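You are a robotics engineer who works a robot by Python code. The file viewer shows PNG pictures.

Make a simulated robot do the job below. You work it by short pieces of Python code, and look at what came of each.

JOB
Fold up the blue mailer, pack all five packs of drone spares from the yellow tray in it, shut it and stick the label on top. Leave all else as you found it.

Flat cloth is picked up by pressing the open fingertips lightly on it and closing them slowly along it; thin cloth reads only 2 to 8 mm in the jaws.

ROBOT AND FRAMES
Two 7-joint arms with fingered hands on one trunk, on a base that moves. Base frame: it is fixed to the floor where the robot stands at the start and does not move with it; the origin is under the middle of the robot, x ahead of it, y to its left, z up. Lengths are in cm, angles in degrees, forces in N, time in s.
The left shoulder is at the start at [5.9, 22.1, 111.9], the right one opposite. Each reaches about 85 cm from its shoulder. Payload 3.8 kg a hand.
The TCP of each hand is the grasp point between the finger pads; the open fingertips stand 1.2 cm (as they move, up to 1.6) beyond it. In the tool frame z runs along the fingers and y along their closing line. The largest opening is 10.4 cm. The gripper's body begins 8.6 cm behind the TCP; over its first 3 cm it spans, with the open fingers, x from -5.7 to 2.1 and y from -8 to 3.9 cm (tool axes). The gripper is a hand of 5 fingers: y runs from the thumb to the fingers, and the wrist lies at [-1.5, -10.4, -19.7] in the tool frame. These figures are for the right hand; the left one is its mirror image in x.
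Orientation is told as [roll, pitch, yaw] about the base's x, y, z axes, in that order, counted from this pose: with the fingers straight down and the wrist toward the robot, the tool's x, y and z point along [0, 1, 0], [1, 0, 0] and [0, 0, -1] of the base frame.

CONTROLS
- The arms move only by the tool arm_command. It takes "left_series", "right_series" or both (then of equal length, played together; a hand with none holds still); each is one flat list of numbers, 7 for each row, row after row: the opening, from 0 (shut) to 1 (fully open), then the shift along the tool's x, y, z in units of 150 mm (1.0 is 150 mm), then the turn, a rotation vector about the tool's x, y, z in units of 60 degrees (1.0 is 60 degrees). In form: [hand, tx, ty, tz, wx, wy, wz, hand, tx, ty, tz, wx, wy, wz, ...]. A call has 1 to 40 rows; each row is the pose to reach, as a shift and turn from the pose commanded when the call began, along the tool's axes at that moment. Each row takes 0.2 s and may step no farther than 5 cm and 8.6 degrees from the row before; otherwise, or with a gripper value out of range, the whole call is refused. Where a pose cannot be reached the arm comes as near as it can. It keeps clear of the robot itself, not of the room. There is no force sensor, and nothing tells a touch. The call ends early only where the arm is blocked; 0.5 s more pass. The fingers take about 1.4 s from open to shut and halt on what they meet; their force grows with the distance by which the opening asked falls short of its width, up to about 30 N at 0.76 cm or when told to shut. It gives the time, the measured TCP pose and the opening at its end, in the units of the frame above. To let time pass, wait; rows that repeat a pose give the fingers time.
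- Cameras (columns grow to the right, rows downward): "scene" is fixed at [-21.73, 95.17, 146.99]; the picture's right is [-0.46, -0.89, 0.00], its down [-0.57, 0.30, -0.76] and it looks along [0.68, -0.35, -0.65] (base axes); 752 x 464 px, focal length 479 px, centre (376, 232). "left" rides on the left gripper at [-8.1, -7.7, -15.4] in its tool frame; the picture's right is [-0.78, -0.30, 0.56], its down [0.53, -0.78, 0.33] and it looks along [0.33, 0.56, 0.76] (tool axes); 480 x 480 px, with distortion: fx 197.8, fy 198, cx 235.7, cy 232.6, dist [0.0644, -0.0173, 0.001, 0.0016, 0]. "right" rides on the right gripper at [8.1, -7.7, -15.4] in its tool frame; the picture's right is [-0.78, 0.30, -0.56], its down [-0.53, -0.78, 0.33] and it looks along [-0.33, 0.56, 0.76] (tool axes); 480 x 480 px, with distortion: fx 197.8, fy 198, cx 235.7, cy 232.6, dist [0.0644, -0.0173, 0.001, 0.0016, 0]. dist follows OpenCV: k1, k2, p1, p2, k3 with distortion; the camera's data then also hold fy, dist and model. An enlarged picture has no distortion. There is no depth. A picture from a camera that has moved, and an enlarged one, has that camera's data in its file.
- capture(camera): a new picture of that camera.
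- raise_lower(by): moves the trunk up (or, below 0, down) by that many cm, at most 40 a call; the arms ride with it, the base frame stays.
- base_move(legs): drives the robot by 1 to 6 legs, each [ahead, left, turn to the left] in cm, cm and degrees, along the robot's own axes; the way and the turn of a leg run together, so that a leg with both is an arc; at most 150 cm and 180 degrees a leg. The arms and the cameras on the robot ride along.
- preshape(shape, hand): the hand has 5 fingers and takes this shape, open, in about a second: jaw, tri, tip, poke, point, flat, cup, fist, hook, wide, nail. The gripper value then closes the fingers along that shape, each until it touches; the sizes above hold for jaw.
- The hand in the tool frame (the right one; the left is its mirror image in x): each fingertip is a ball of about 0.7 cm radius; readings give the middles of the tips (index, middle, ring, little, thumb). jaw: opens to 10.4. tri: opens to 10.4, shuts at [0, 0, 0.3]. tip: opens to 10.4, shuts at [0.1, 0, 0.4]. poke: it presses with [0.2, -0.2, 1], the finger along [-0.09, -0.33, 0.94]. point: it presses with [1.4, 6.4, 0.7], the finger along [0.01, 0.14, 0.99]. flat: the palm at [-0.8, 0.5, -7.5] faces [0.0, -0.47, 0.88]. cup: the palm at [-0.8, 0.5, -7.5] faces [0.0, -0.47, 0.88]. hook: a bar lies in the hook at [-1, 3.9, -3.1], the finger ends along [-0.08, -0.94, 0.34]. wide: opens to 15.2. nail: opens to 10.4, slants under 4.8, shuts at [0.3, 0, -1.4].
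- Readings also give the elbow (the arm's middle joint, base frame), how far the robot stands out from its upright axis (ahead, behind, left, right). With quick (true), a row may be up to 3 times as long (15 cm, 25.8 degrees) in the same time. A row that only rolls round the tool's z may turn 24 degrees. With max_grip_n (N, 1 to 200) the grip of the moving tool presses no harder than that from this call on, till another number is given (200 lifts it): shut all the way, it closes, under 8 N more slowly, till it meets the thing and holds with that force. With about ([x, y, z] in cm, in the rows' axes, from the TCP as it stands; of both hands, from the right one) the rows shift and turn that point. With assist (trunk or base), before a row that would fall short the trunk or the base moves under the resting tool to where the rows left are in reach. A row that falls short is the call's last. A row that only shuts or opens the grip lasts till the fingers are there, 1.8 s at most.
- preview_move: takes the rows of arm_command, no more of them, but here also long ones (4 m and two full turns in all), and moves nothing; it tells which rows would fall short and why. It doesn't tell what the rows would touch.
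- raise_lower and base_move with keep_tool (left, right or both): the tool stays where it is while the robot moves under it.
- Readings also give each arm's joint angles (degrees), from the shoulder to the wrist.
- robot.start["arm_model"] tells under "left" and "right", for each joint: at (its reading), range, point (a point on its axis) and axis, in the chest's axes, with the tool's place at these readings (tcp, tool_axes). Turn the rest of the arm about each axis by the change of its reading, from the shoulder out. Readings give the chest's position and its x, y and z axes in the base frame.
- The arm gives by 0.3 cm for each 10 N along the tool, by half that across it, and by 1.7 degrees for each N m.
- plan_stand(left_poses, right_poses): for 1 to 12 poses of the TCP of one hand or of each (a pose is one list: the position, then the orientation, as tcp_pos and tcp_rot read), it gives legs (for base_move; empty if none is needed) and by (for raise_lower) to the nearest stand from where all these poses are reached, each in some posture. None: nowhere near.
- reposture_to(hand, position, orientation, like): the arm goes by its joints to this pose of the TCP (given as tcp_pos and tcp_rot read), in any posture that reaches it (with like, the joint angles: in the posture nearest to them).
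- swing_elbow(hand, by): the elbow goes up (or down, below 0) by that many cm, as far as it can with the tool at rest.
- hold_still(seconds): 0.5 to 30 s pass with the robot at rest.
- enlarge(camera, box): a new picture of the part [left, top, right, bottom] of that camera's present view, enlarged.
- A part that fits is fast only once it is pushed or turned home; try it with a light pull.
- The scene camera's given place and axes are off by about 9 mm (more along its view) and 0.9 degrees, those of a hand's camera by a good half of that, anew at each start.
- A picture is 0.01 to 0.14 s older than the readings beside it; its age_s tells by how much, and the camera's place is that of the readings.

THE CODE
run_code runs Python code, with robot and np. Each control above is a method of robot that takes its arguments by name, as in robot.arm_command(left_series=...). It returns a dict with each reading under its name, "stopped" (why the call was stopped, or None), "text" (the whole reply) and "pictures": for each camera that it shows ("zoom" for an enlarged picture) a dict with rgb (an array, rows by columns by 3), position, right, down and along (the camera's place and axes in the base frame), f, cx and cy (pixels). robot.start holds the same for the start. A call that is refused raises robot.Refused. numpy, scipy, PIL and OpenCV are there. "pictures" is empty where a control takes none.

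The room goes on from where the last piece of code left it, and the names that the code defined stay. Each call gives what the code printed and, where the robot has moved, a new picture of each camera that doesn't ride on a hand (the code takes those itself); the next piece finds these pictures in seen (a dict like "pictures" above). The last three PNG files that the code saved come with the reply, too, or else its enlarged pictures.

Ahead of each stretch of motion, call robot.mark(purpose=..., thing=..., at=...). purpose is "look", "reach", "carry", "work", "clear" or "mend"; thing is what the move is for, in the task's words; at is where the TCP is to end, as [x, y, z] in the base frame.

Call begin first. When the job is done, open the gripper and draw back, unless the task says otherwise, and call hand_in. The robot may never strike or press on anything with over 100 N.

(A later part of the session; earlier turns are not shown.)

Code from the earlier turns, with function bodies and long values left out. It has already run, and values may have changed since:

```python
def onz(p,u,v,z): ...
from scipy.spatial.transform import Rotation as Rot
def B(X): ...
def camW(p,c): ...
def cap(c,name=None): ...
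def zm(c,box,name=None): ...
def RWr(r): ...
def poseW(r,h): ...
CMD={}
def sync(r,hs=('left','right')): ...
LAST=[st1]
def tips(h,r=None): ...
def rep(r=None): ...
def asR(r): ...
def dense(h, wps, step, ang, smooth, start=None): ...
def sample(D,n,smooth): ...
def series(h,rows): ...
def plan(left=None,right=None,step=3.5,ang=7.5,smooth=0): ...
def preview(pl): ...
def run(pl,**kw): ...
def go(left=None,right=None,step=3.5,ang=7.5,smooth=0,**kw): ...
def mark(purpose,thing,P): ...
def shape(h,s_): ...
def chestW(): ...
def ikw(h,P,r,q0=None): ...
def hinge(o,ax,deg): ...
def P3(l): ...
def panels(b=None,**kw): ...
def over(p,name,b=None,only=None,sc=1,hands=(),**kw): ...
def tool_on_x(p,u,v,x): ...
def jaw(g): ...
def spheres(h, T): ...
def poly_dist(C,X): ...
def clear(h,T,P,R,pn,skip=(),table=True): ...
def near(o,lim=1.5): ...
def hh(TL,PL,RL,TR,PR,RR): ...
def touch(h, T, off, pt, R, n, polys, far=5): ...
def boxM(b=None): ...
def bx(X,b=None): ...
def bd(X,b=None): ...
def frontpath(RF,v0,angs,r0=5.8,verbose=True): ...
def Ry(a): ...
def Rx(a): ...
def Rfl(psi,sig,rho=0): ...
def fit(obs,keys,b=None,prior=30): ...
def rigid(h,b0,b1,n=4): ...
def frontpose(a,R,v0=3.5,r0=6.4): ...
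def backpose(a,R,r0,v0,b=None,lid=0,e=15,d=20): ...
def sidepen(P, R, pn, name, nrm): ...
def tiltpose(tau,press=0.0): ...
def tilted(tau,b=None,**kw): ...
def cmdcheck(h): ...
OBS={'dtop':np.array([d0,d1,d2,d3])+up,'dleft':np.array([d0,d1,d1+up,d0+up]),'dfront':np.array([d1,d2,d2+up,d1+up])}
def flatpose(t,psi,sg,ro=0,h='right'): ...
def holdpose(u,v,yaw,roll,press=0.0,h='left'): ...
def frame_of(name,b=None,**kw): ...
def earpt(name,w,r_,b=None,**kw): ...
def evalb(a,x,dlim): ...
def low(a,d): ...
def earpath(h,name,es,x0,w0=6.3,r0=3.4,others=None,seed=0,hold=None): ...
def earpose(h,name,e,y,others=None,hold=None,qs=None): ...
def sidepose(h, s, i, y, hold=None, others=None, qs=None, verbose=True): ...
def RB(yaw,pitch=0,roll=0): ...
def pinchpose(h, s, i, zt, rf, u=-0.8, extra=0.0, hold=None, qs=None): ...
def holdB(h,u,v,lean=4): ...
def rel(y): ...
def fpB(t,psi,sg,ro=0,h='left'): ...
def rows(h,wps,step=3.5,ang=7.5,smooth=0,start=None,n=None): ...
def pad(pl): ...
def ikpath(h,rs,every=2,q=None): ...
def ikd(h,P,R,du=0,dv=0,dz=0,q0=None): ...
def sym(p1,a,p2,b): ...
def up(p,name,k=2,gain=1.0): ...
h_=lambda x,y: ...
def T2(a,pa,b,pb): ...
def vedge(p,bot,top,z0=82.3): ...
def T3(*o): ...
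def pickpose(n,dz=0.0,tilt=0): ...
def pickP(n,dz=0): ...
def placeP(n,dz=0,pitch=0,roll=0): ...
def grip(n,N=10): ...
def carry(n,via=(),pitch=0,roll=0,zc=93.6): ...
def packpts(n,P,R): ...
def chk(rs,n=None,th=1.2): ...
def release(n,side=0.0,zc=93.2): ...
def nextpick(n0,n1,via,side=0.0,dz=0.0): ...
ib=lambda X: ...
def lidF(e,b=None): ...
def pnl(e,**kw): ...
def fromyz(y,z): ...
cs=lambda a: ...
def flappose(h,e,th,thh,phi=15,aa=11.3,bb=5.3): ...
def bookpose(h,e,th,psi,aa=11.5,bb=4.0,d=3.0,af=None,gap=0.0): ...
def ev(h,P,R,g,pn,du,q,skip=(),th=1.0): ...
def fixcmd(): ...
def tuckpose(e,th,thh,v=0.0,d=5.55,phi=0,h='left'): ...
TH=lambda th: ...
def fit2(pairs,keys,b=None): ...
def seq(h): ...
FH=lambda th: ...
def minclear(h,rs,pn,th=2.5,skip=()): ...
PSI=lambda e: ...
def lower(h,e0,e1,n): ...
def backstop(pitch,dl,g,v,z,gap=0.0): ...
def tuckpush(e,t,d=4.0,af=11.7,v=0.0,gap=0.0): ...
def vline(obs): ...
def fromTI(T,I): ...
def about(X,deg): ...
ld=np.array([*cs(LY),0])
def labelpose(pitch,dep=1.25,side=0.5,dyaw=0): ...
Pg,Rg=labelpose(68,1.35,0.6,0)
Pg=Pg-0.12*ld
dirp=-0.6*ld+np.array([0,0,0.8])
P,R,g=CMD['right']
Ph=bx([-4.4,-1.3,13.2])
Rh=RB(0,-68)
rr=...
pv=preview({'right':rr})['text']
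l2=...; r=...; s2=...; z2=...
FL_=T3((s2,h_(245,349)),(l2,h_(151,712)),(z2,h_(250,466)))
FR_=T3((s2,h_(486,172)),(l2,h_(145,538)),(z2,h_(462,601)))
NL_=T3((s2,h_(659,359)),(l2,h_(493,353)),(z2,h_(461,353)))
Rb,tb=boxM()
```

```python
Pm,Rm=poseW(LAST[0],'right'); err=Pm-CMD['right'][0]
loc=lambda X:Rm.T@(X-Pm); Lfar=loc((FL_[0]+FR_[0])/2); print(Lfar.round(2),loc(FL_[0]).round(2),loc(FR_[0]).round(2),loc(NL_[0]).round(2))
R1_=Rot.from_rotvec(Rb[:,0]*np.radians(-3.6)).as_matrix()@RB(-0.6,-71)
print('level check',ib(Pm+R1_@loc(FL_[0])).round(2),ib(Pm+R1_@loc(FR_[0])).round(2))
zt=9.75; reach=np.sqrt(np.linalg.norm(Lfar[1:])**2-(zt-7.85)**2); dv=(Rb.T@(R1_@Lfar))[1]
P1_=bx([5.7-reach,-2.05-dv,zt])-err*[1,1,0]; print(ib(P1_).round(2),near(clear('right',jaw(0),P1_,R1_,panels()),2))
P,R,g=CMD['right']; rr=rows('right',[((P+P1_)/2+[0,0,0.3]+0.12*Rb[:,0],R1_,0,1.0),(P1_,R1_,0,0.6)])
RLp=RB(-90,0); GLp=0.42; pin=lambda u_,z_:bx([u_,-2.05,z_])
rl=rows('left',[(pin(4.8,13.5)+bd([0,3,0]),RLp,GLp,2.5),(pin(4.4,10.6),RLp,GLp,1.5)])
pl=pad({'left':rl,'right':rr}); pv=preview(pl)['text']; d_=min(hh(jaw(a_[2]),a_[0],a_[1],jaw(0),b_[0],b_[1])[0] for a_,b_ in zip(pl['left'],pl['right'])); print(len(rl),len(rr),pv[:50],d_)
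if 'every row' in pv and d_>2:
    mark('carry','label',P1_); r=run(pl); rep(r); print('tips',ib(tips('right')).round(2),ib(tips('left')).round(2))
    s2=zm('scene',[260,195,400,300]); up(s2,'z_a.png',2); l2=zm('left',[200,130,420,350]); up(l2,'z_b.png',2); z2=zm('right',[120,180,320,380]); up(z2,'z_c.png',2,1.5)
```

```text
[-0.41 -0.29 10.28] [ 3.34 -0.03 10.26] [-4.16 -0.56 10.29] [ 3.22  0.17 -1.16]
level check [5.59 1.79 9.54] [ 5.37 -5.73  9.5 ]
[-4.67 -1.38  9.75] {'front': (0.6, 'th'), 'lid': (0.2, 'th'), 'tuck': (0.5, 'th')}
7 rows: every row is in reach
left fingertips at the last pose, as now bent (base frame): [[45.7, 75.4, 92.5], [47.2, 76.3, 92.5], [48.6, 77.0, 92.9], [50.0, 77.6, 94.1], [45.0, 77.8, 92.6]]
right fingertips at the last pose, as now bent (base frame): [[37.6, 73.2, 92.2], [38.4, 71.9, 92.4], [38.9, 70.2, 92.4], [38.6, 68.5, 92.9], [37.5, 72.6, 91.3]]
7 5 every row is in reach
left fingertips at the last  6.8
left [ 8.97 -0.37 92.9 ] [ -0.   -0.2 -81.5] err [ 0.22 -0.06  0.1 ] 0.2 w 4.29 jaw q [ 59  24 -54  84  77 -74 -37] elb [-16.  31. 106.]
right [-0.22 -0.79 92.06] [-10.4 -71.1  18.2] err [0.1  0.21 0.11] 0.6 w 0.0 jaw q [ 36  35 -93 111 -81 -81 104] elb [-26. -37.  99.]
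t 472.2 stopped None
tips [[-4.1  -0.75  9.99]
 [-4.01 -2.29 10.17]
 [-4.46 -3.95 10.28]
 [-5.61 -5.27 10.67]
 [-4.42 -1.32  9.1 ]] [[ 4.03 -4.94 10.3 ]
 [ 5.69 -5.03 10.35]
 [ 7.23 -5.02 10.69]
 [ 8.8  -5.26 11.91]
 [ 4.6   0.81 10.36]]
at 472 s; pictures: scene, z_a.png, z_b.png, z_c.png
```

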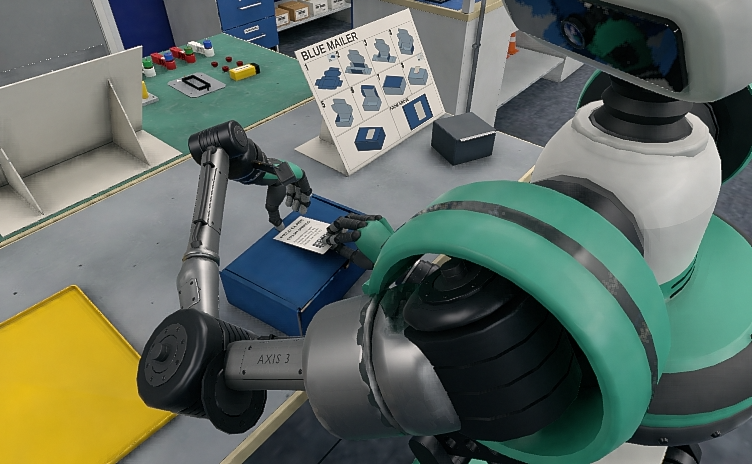

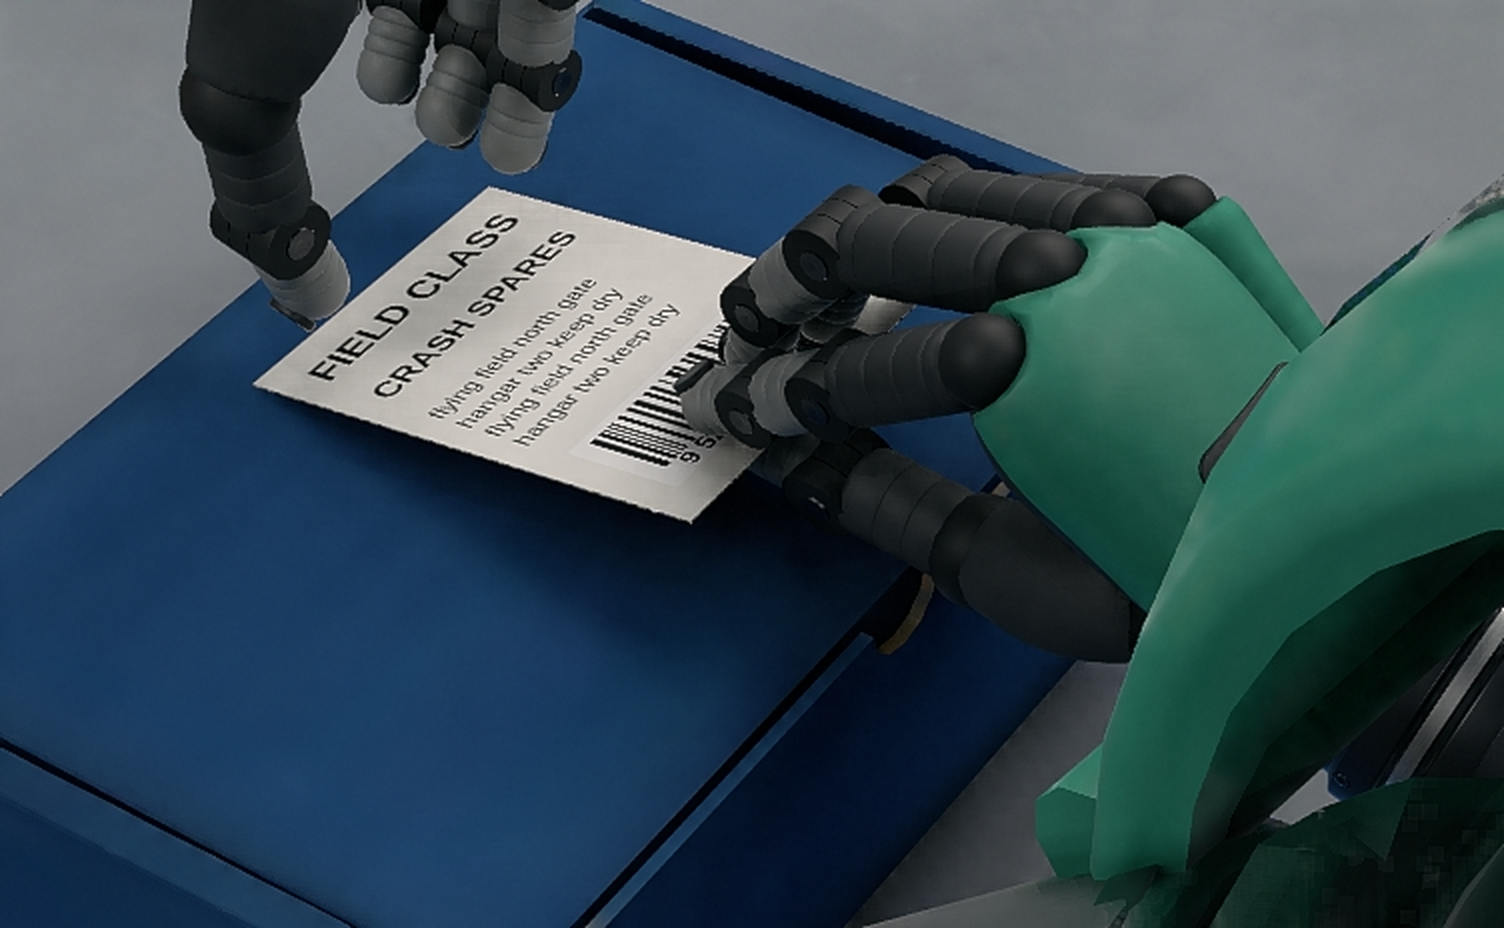

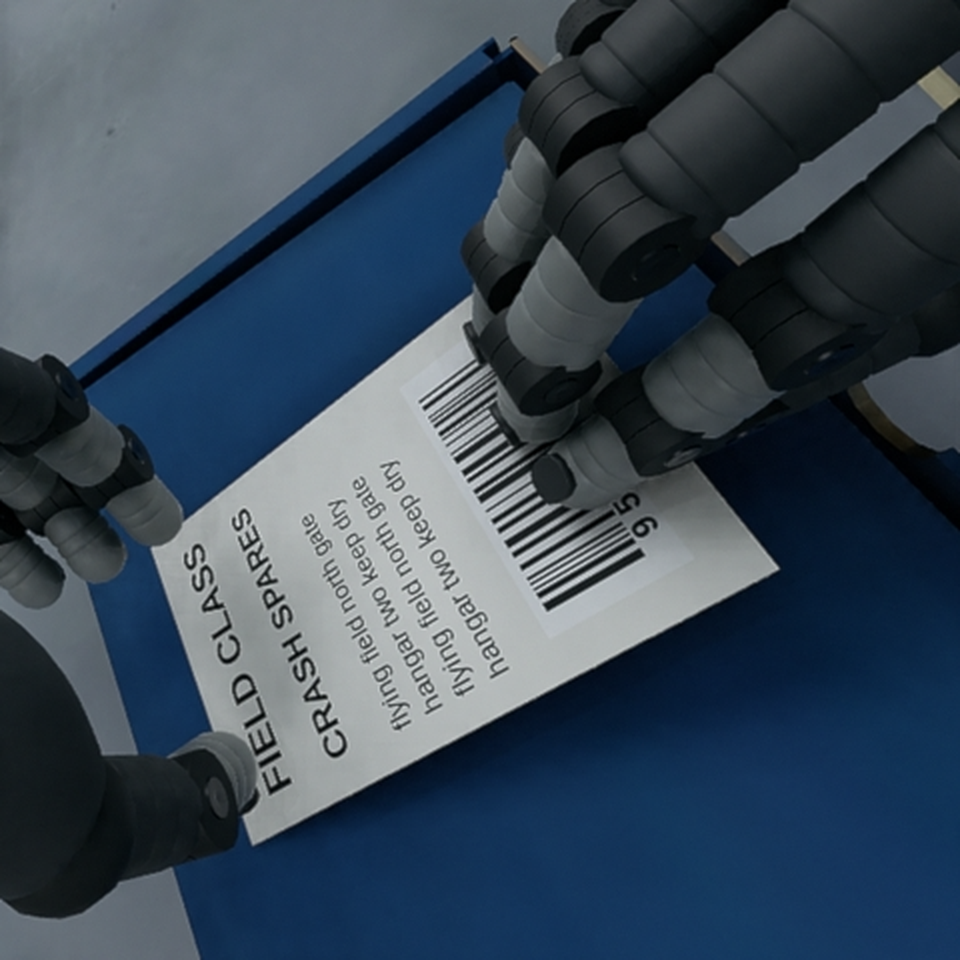

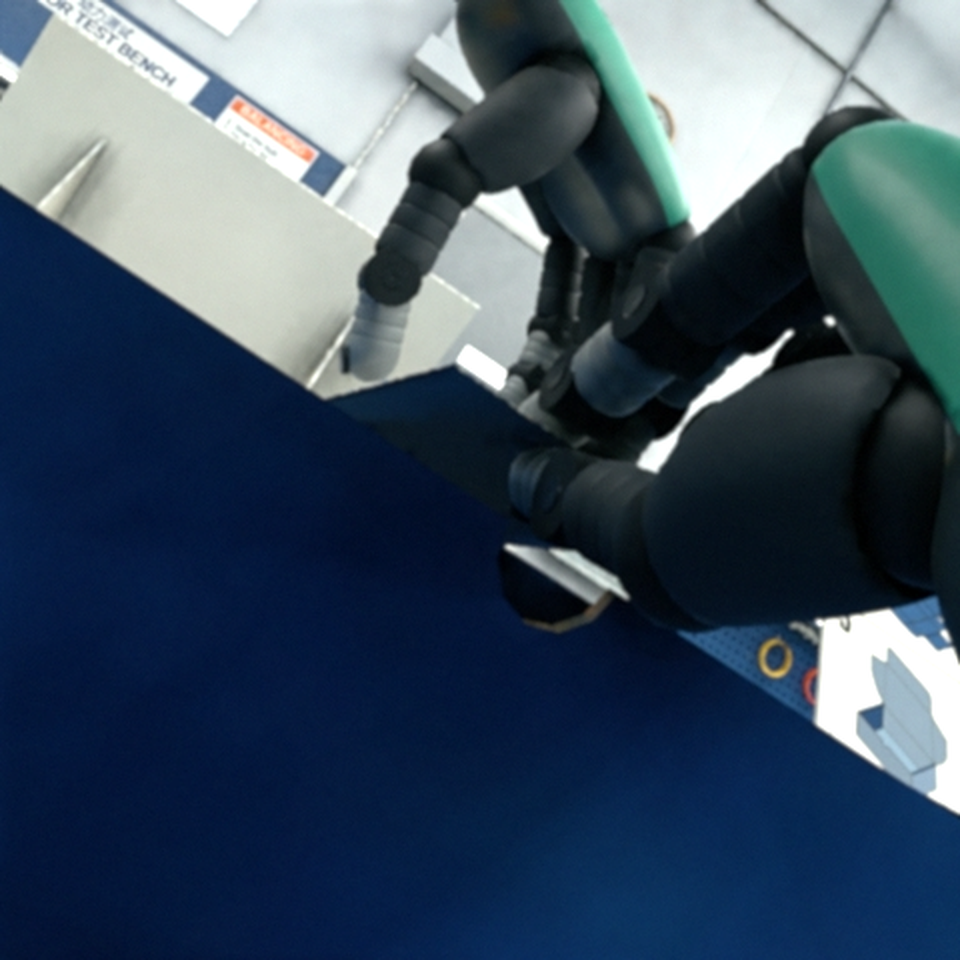

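```python
print('far left',ib(T3((s2,h_(253,384)),(l2,h_(252,846)))[0]).round(2),ib(onz(s2,*h_(253,384),90.05)).round(2),'far right',ib(T3((s2,h_(490,187)),(l2,h_(152,548)))[0]).round(2),ib(onz(s2,*h_(490,187),90.05)).round(2),'near left',ib(T3((s2,h_(692,522)),(l2,h_(780,570)))[0]).round(2))
print('lid right edge',[ib(onz(l2,*h_(*x),89.95)).round(2) for x in [(90,383),(508,82)]],'back edge',[ib(onz(l2,*h_(*x),90.05)).round(2) for x in [(100,625),(198,950)]])
rl=[(pin(4.1,z_),RLp,GLp) for z_ in (9.8,9.2,8.85,8.7)]
mark('work','label',rl[-1][0]); r=run({'left':rl}); rep(r); print('tips',ib(tips('left')).round(2),r['left_fingertips'])
s2=zm('scene',[260,195,400,300]); up(s2,'z_a.png',2); l2=zm('left',[200,130,420,350]); up(l2,'z_b.png',2)
```

```text
far left [5.6  1.91 8.1 ] [5.86 1.72 7.85] far right [ 5.36 -5.54  8.25] [ 5.71 -5.9   7.85] near left [-5.59  2.07  9.86]
lid right edge [array([  5.7 , -12.  ,   7.75]), array([ -8.21, -11.52,   7.75])] back edge [array([ 7.76, -4.7 ,  7.85]), array([7.73, 3.22, 7.85])]
left [ 8.6  -0.35 91.72] [  0.1  -0.5 -81.5] err [0.15 0.01 0.82] 0.5 w 4.36 jaw q [ 58  24 -54  85  76 -72 -37] elb [-16.  32. 106.]
right [-0.25 -0.78 92.01] [-10.6 -71.   18.2] err [0.07 0.21 0.06] 0.4 w 0.0 jaw q [ 36  35 -93 111 -81 -81 104] elb [-26. -37.  99.]
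t 473.2 stopped None
tips [[ 3.61 -4.92  9.12]
 [ 5.33 -4.96  9.19]
 [ 6.87 -4.94  9.53]
 [ 8.43 -5.17 10.75]
 [ 4.24  0.89  9.16]] [[-0.64, 2.86, 0.42], [1.08, 2.89, 0.36], [2.62, 2.88, 0.02], [4.19, 3.12, -1.2], [-0.01, -2.95, 0.33]]
at 473 s; pictures: scene, z_a.png, z_b.png
```

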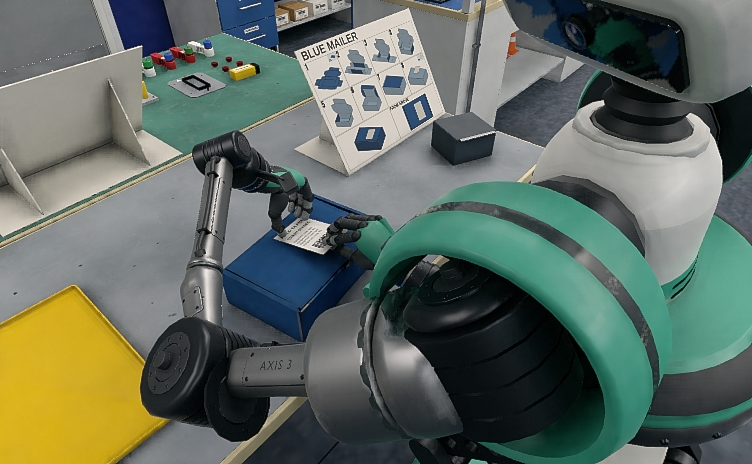

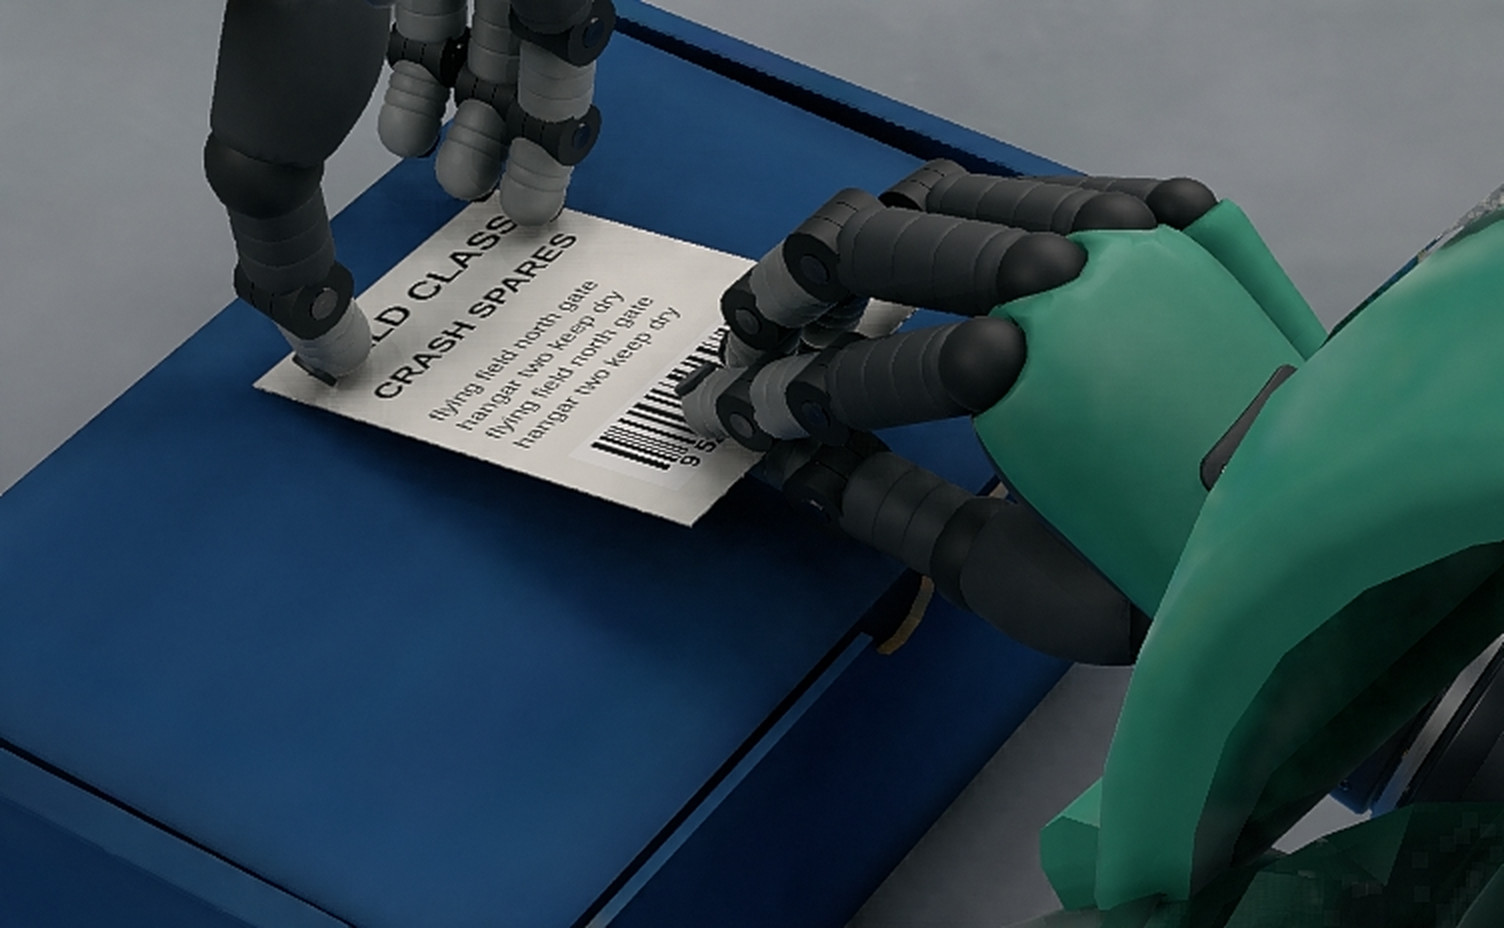

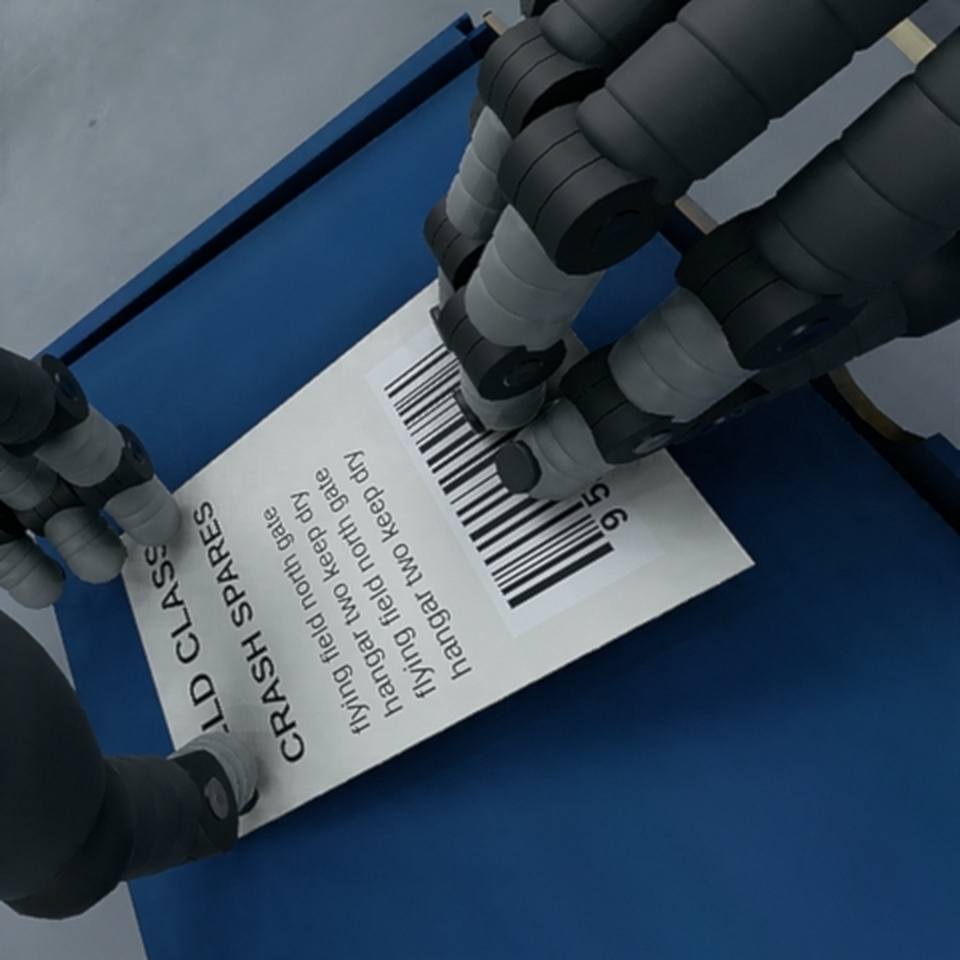

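```python
P,R,g=CMD['right']; ub=Rb[:,0]
rr=[(P+[0,0,0.25],R,0.08),(P+[0,0,0.45],R,0.14),(P-0.7*ub+[0,0,0.45],R,0.14),(P-1.5*ub+[0,0,0.45],R,0.14),(P-2.3*ub+[0,0,0.5],R,0.14),(P-3.4*ub+[0,0,0.8],R,0.16),(P-5*ub+[0,0,1.5],R,0.2)]
rl=[(pin(4.1,8.95),RLp,GLp)]*4+[(pin(4.1,8.8),RLp,GLp),(pin(4.1,8.7),RLp,GLp)]
pl=pad({'left':rl,'right':rr}); pv=preview(pl)['text']; print(pv[:50],minclear('right',rr,panels(),1.5))
if 'every row' in pv:
    mark('clear','label',rr[-1][0]); r=run(pl); rep(r); print('tips',ib(tips('left')).round(2))
    s2=zm('scene',[260,195,400,300]); up(s2,'z_a.png',2); l2=zm('left',[200,130,420,350]); up(l2,'z_b.png',2)
```

```text
7 rows: every row is in reach
left fingertips at the last pose, as now bent (base frame): [[46.3, 73.9, 90.6], [47.8, 74.7, 90.6], [49.2, 75.5, 91.0], [50.6, 76.1, 92.2], [43.8, 79.1, 90.7]]
right fingertips at the last pose, as now bent (base frame): [[33.3, 70.6, 93.7], [34.1, 69.3, 93.9], [34.6, 67.7, 93.9], [34.4, 65.9, 94.4], [33.2, 70.0, 92.8]]
every row is in reach
left fingertips at the last  {'front': (0.3, 'th', 4), 'lid': (0.0, 'th', 1), 'tuck': (0.2, 'th', 4)}
left [ 8.5  -0.4  91.21] [  0.1  -0.3 -81.5] err [ 0.05 -0.05  0.31] 0.3 w 4.46 jaw q [ 57  24 -54  84  76 -72 -37] elb [-16.  32. 106.]
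right [-5.33 -1.54 93.78] [-10.5 -71.   17.7] err [-0.07  0.19  0.33] 0.4 w 1.92 jaw q [ 33  38 -96 119 -85 -86  99] elb [-28. -38.  99.]
t 475.1 stopped None
tips [[ 3.63 -4.95  8.72]
 [ 5.22 -4.99  8.67]
 [ 6.76 -4.98  9.01]
 [ 8.33 -5.22 10.23]
 [ 4.13  0.85  8.66]]
at 475 s; pictures: scene, z_a.png, z_b.png
```

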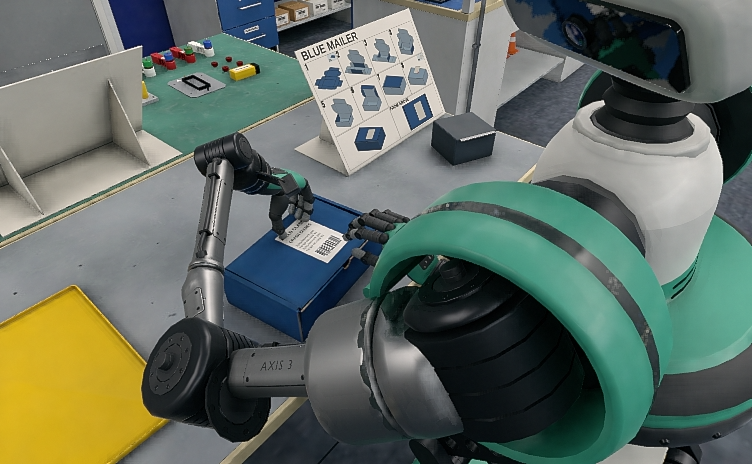

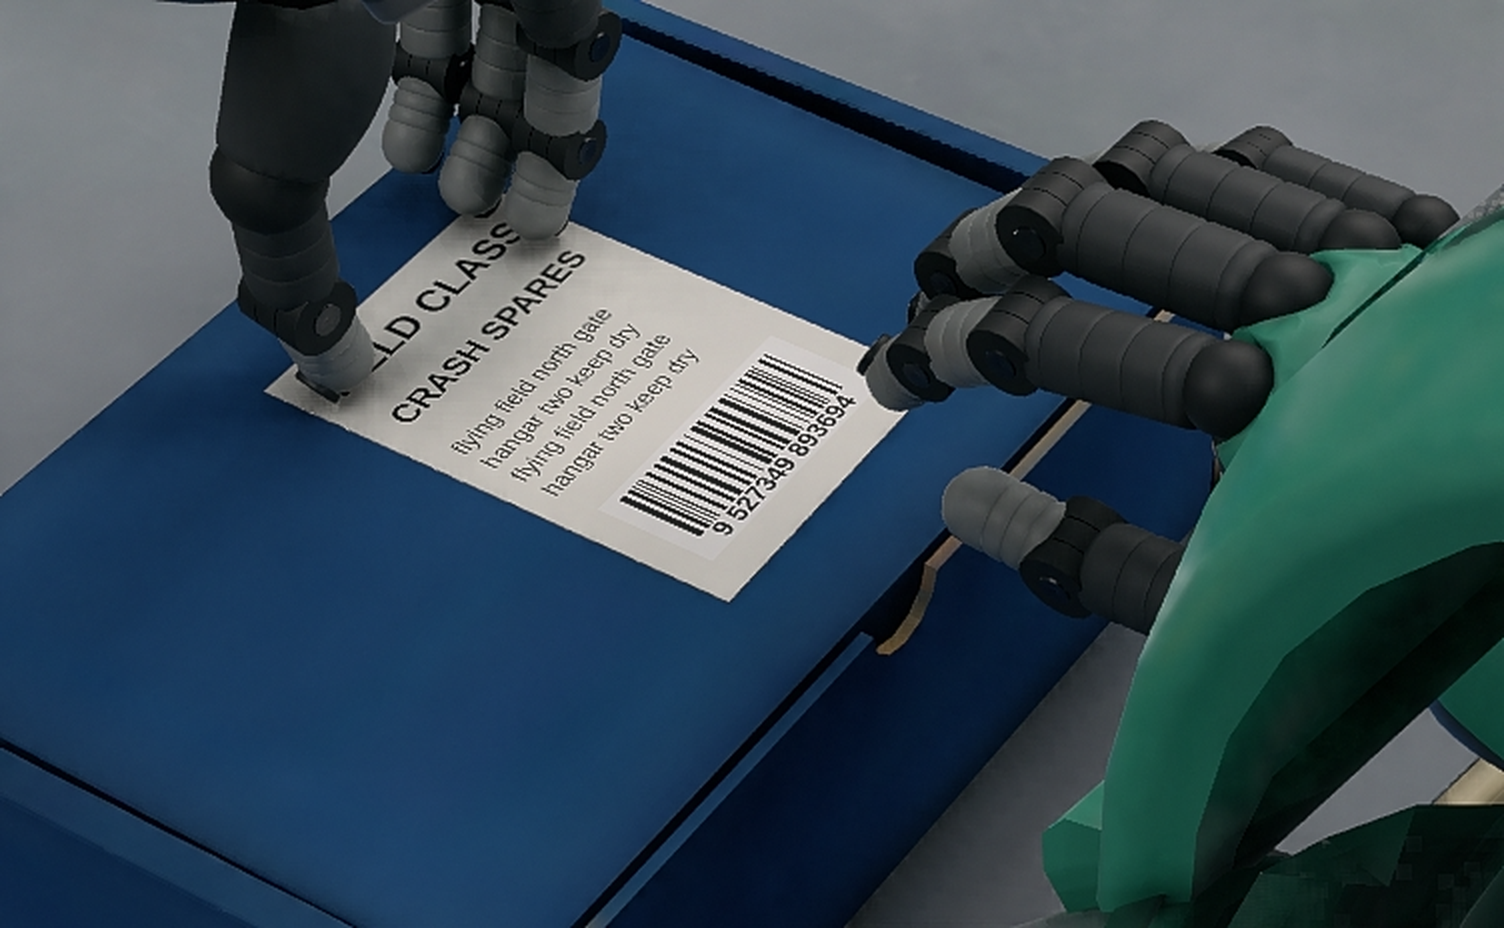

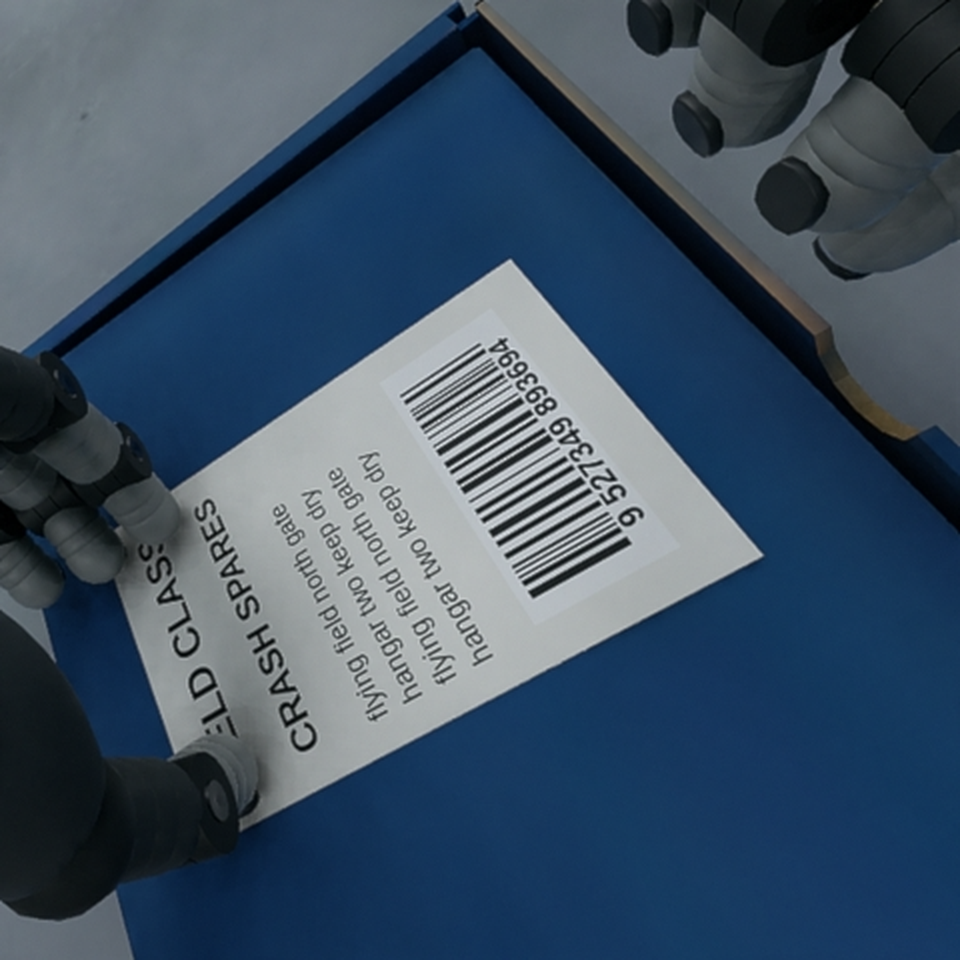

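```python
P,R,g=CMD['right']; PE=np.array([-7.5,-21,95.]); RE=RWr([0,-66,5])
rr=rows('right',[(P+[-1.5,-2,1.3],R,0.35,2),(PE,RE,0.7,3)])
zs=lambda u_:8.93+0.022*(u_-4.1)
rl=[(pin(4.1,zs(4.1)-0.5),RLp,GLp)]*3
for u0,u1 in ((4.1,-0.2),(-0.2,-4.3)):
    rl+=[(pin(u0,zs(u0)+0.6),RLp,GLp),(pin((u0+u1)/2,zs(u0)+0.9),RLp,GLp),(pin(u1,zs(u1)+0.6),RLp,GLp),(pin(u1,zs(u1)-0.1),RLp,GLp)]+[(pin(u1,zs(u1)-0.6),RLp,GLp)]*3
pl=pad({'left':rl,'right':rr}); pv=preview(pl)['text']; d_=min(hh(jaw(a_[2]),a_[0],a_[1],jaw(b_[2]),b_[0],b_[1])[0] for a_,b_ in zip(pl['left'],pl['right'])); print(len(rl),len(rr),pv[:50],d_,minclear('right',rr,dict(panels(),**OBS),2))
if 'every row' in pv and d_>2:
    mark('work','label',rl[-1][0]); r=run(pl); rep(r); print('tips',ib(tips('left')).round(2))
    s2=zm('scene',[260,195,400,300]); up(s2,'z_a.png',2); l2=zm('left',[140,130,400,390]); up(l2,'z_b.png',2)
```

```text
17 rows: every row is in reach
left fingertips at the last pose, as now bent (base frame): [[39.2, 69.4, 90.2], [40.7, 70.3, 90.1], [42.0, 71.1, 90.5], [43.4, 71.7, 91.7], [36.6, 74.7, 90.1]]
right fingertips at the last pose, as now bent (base frame): [[39.2, 52.4, 96.4], [40.1, 50.9, 96.5], [40.5, 49.2, 96.7], [40.3, 47.5, 97.3], [38.1, 51.1, 93.2]]
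17 8 every row is in reach
left fingertips at the last  10.2 {}
left [ 0.36 -1.66 90.96] [  0.1  -0.5 -81.6] err [ 0.21 -0.05  0.61] 0.5 w 4.36 jaw q [ 51  32 -56 105  71 -70 -24] elb [-19.  35. 104.]
right [ -7.39 -21.2   95.1 ] [  0.5 -66.2   4.8] err [ 0.11 -0.2   0.1 ] 0.4 w 7.57 jaw q [ 31  79 -97 136 -87 -84 125] elb [-36. -50. 113.]
t 478.8 stopped None
tips [[-4.68 -5.07  8.39]
 [-3.02 -5.03  8.43]
 [-1.48 -5.02  8.77]
 [ 0.08 -5.25  9.99]
 [-4.18  0.81  8.38]]
at 479 s; pictures: scene, z_a.png, z_b.png
```

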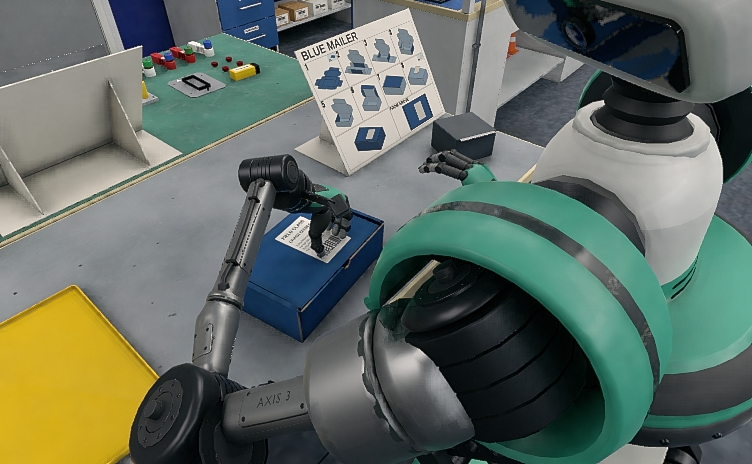

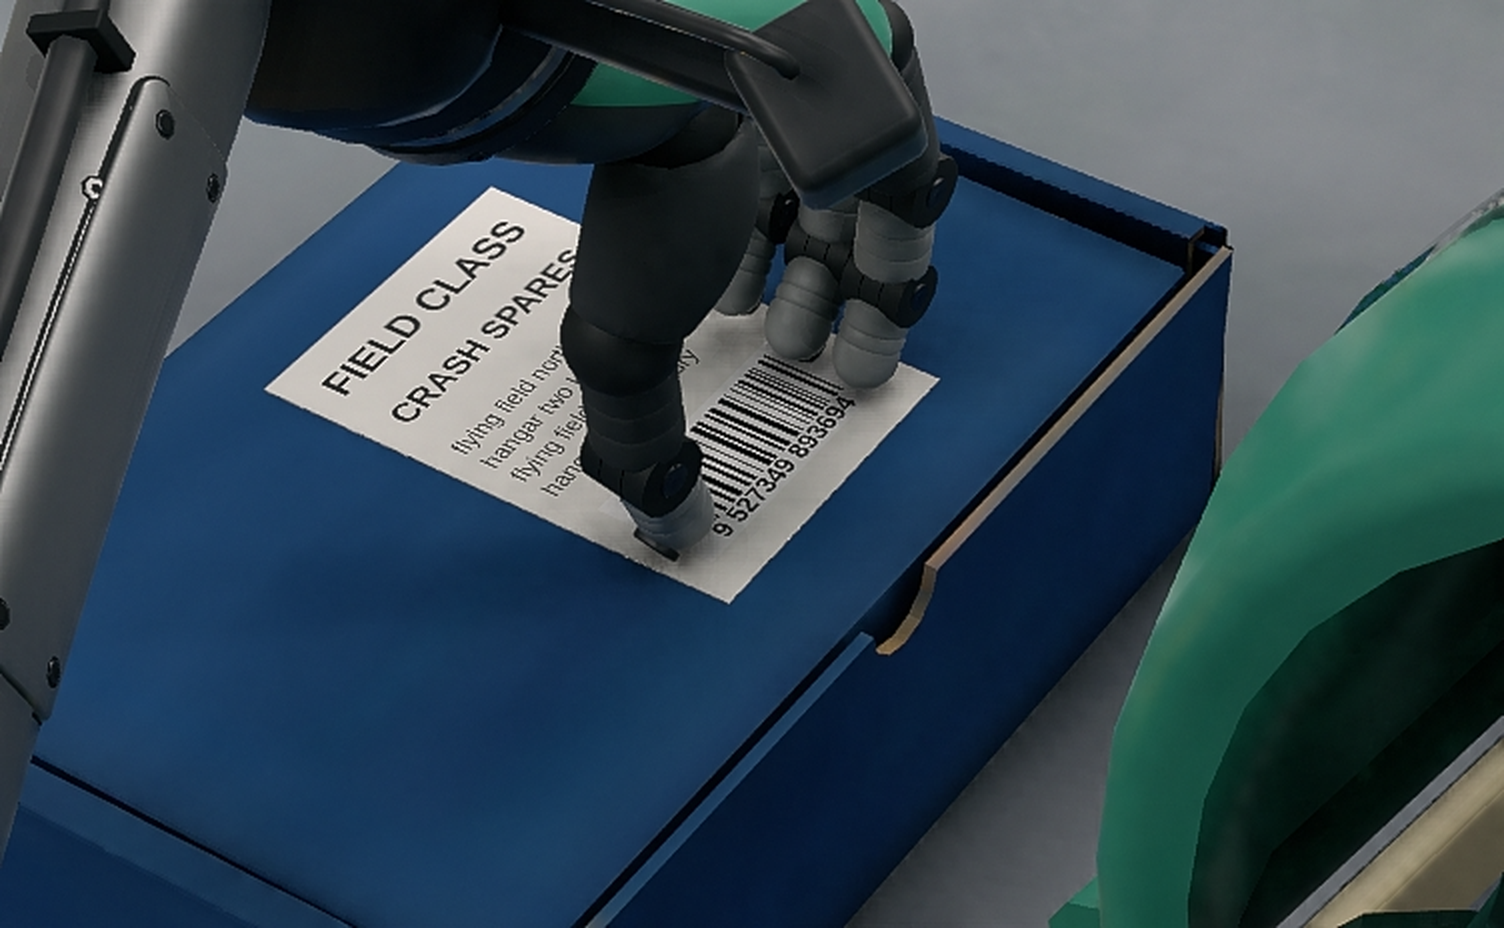

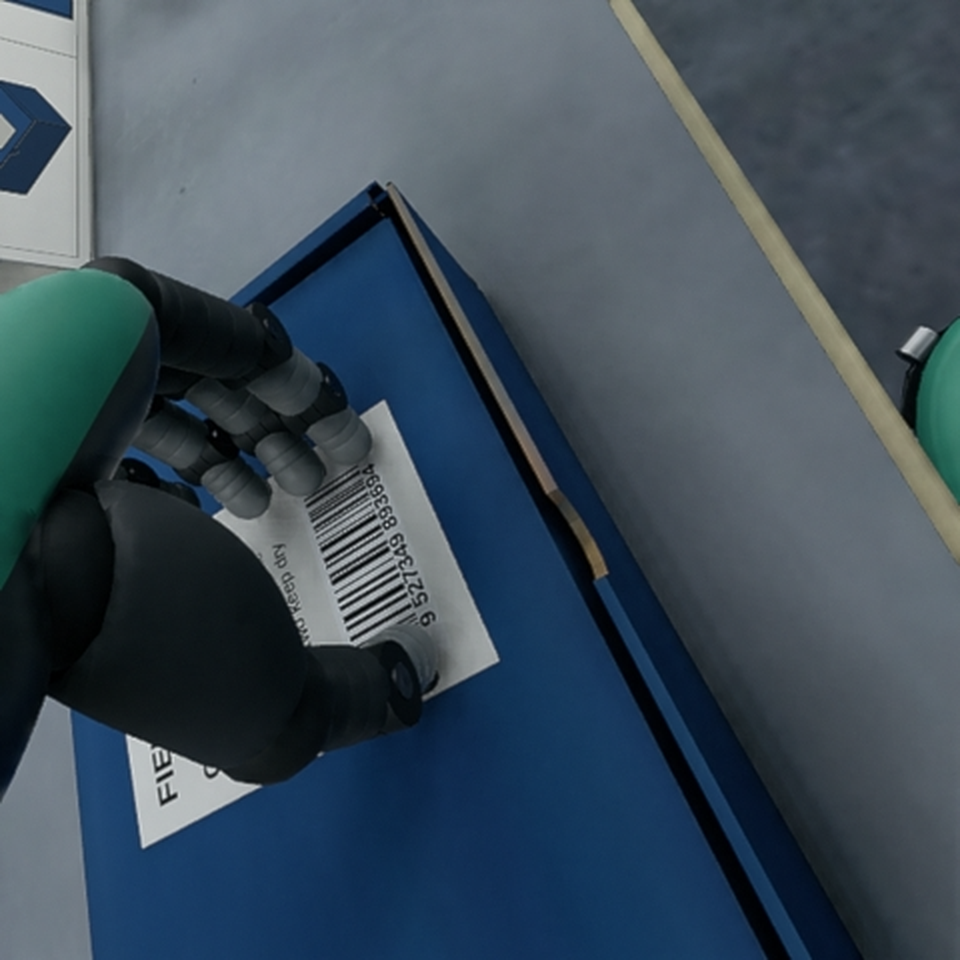

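```python
rl=[(pin(-4.3,zs(-4.3)-0.3),RLp,0.3),(pin(-3.8,zs(-3.8)-0.3),RLp,0.17),(pin(-3.0,zs(-3)-0.35),RLp,0.1),(pin(-2.0,zs(-2)-0.35),RLp,0.1)]
mark('work','label',rl[-1][0]); r=run({'left':rl}); rep(r); print('tips',ib(tips('left')).round(2))
s3=zm('scene',[260,195,400,300]); up(s3,'z_a.png',2)
```

```text
left [ 2.54 -1.15 90.81] [ -0.1  -0.2 -81.5] err [0.13 0.12 0.16] 0.2 w 1.18 jaw q [ 53  30 -56 100  73 -70 -28] elb [-18.  34. 105.]
right [ -7.36 -21.2   95.09] [  0.3 -66.2   4.8] err [ 0.14 -0.2   0.09] 0.2 w 7.57 jaw q [ 31  79 -97 136 -87 -84 125] elb [-36. -50. 113.]
t 480.1 stopped None
tips [[-2.35 -2.63  8.45]
 [-0.77 -2.72  8.5 ]
 [ 0.88 -3.22  8.59]
 [ 2.35 -3.42  9.77]
 [-2.02 -1.76  8.65]]
at 480 s; pictures: scene, z_a.png
```

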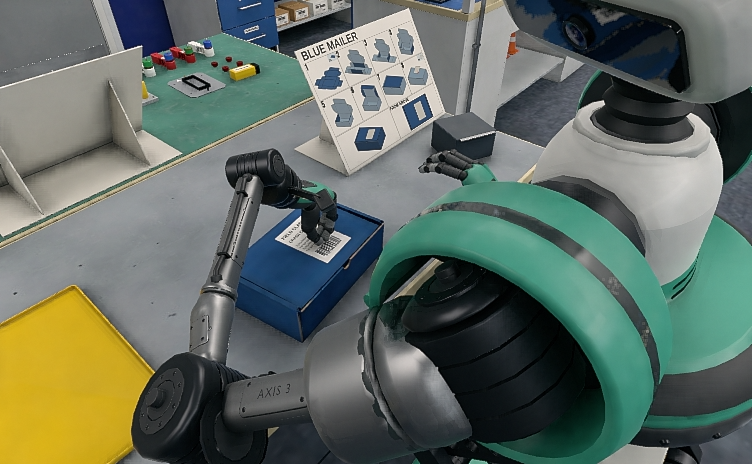

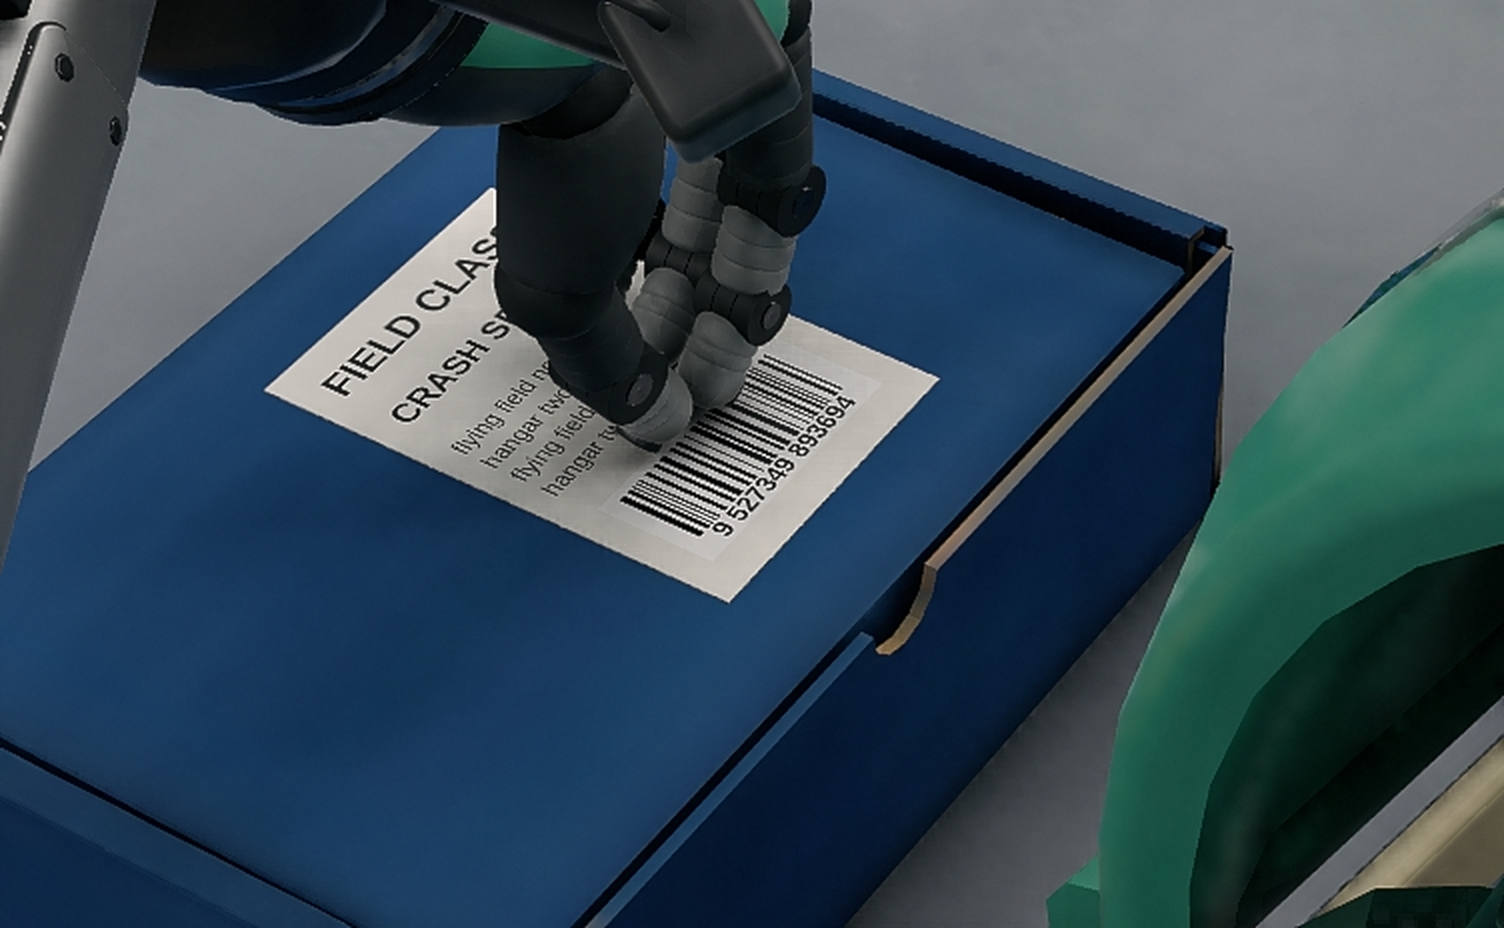

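```python
rl=[(pin(u_,zs(u_)-0.65),RLp,0.1) for u_ in (-1.3,-0.3,0.8,2.0,3.2)]
mark('work','label',rl[-1][0]); r=run({'left':rl}); print('err',(poseW(r,'left')[0]-CMD['left'][0]).round(2))
P,R,g=CMD['left']; PL=np.array([0,24,100.]); RL=RWr([0,-25,-65])
rl=rows('left',[(P+[0,0,2.5],R,0.2,1.5),(P+[-2,6,7],None,0.5,3),(PL,RL,1.0,3.3)],smooth=1)
P,R,g=CMD['right']; rr=rows('right',[(P+[0,-3,1.0],R,1.0)],n=4)
pl=pad({'left':rl,'right':rr}); pv=preview(pl)['text']; print(pv[:50])
if 'every row' in pv:
    mark('clear','label',PL); r=run(pl); rep(r)
    s3=zm('scene',[210,180,400,350]); up(s3,'z_a.png',2,1.3); l2=cap('left'); up(l2,'z_b.png',2)
```

```text
err [-0.39 -0.22  0.6 ]
11 rows: every row is in reach
left fingertips at the last pose, as now bent (base frame): [[28.8, 94.3, 100.2], [29.9, 95.7, 100.2], [30.8, 97.0, 100.6], [31.6, 98.3, 101.8], [27.2, 96.4, 99.2]]
right fingertips at the last pose, as now bent (base frame): [[41.3, 50.1, 99.8], [42.1, 48.6, 99.8], [42.6, 46.9, 100.0], [42.3, 45.2, 100.7], [38.4, 47.9, 91.8]]
every row is in reach
left fingertips at the last 
left [ -0.06  23.65 100.21] [ -0.2 -25.1 -64.6] err [-0.06 -0.35  0.21] 0.4 w 10.29 jaw q [-14  83  11 115 135 -46 -67] elb [-37.  51. 117.]
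right [ -7.4  -24.06  95.94] [  0.3 -66.3   4.7] err [ 0.1  -0.06 -0.06] 0.3 w 9.67 jaw q [ 31  86 -97 137 -88 -82 130] elb [-37. -52. 116.]
t 484.7 stopped None
at 486 s; pictures: scene, z_a.png, z_b.png
```

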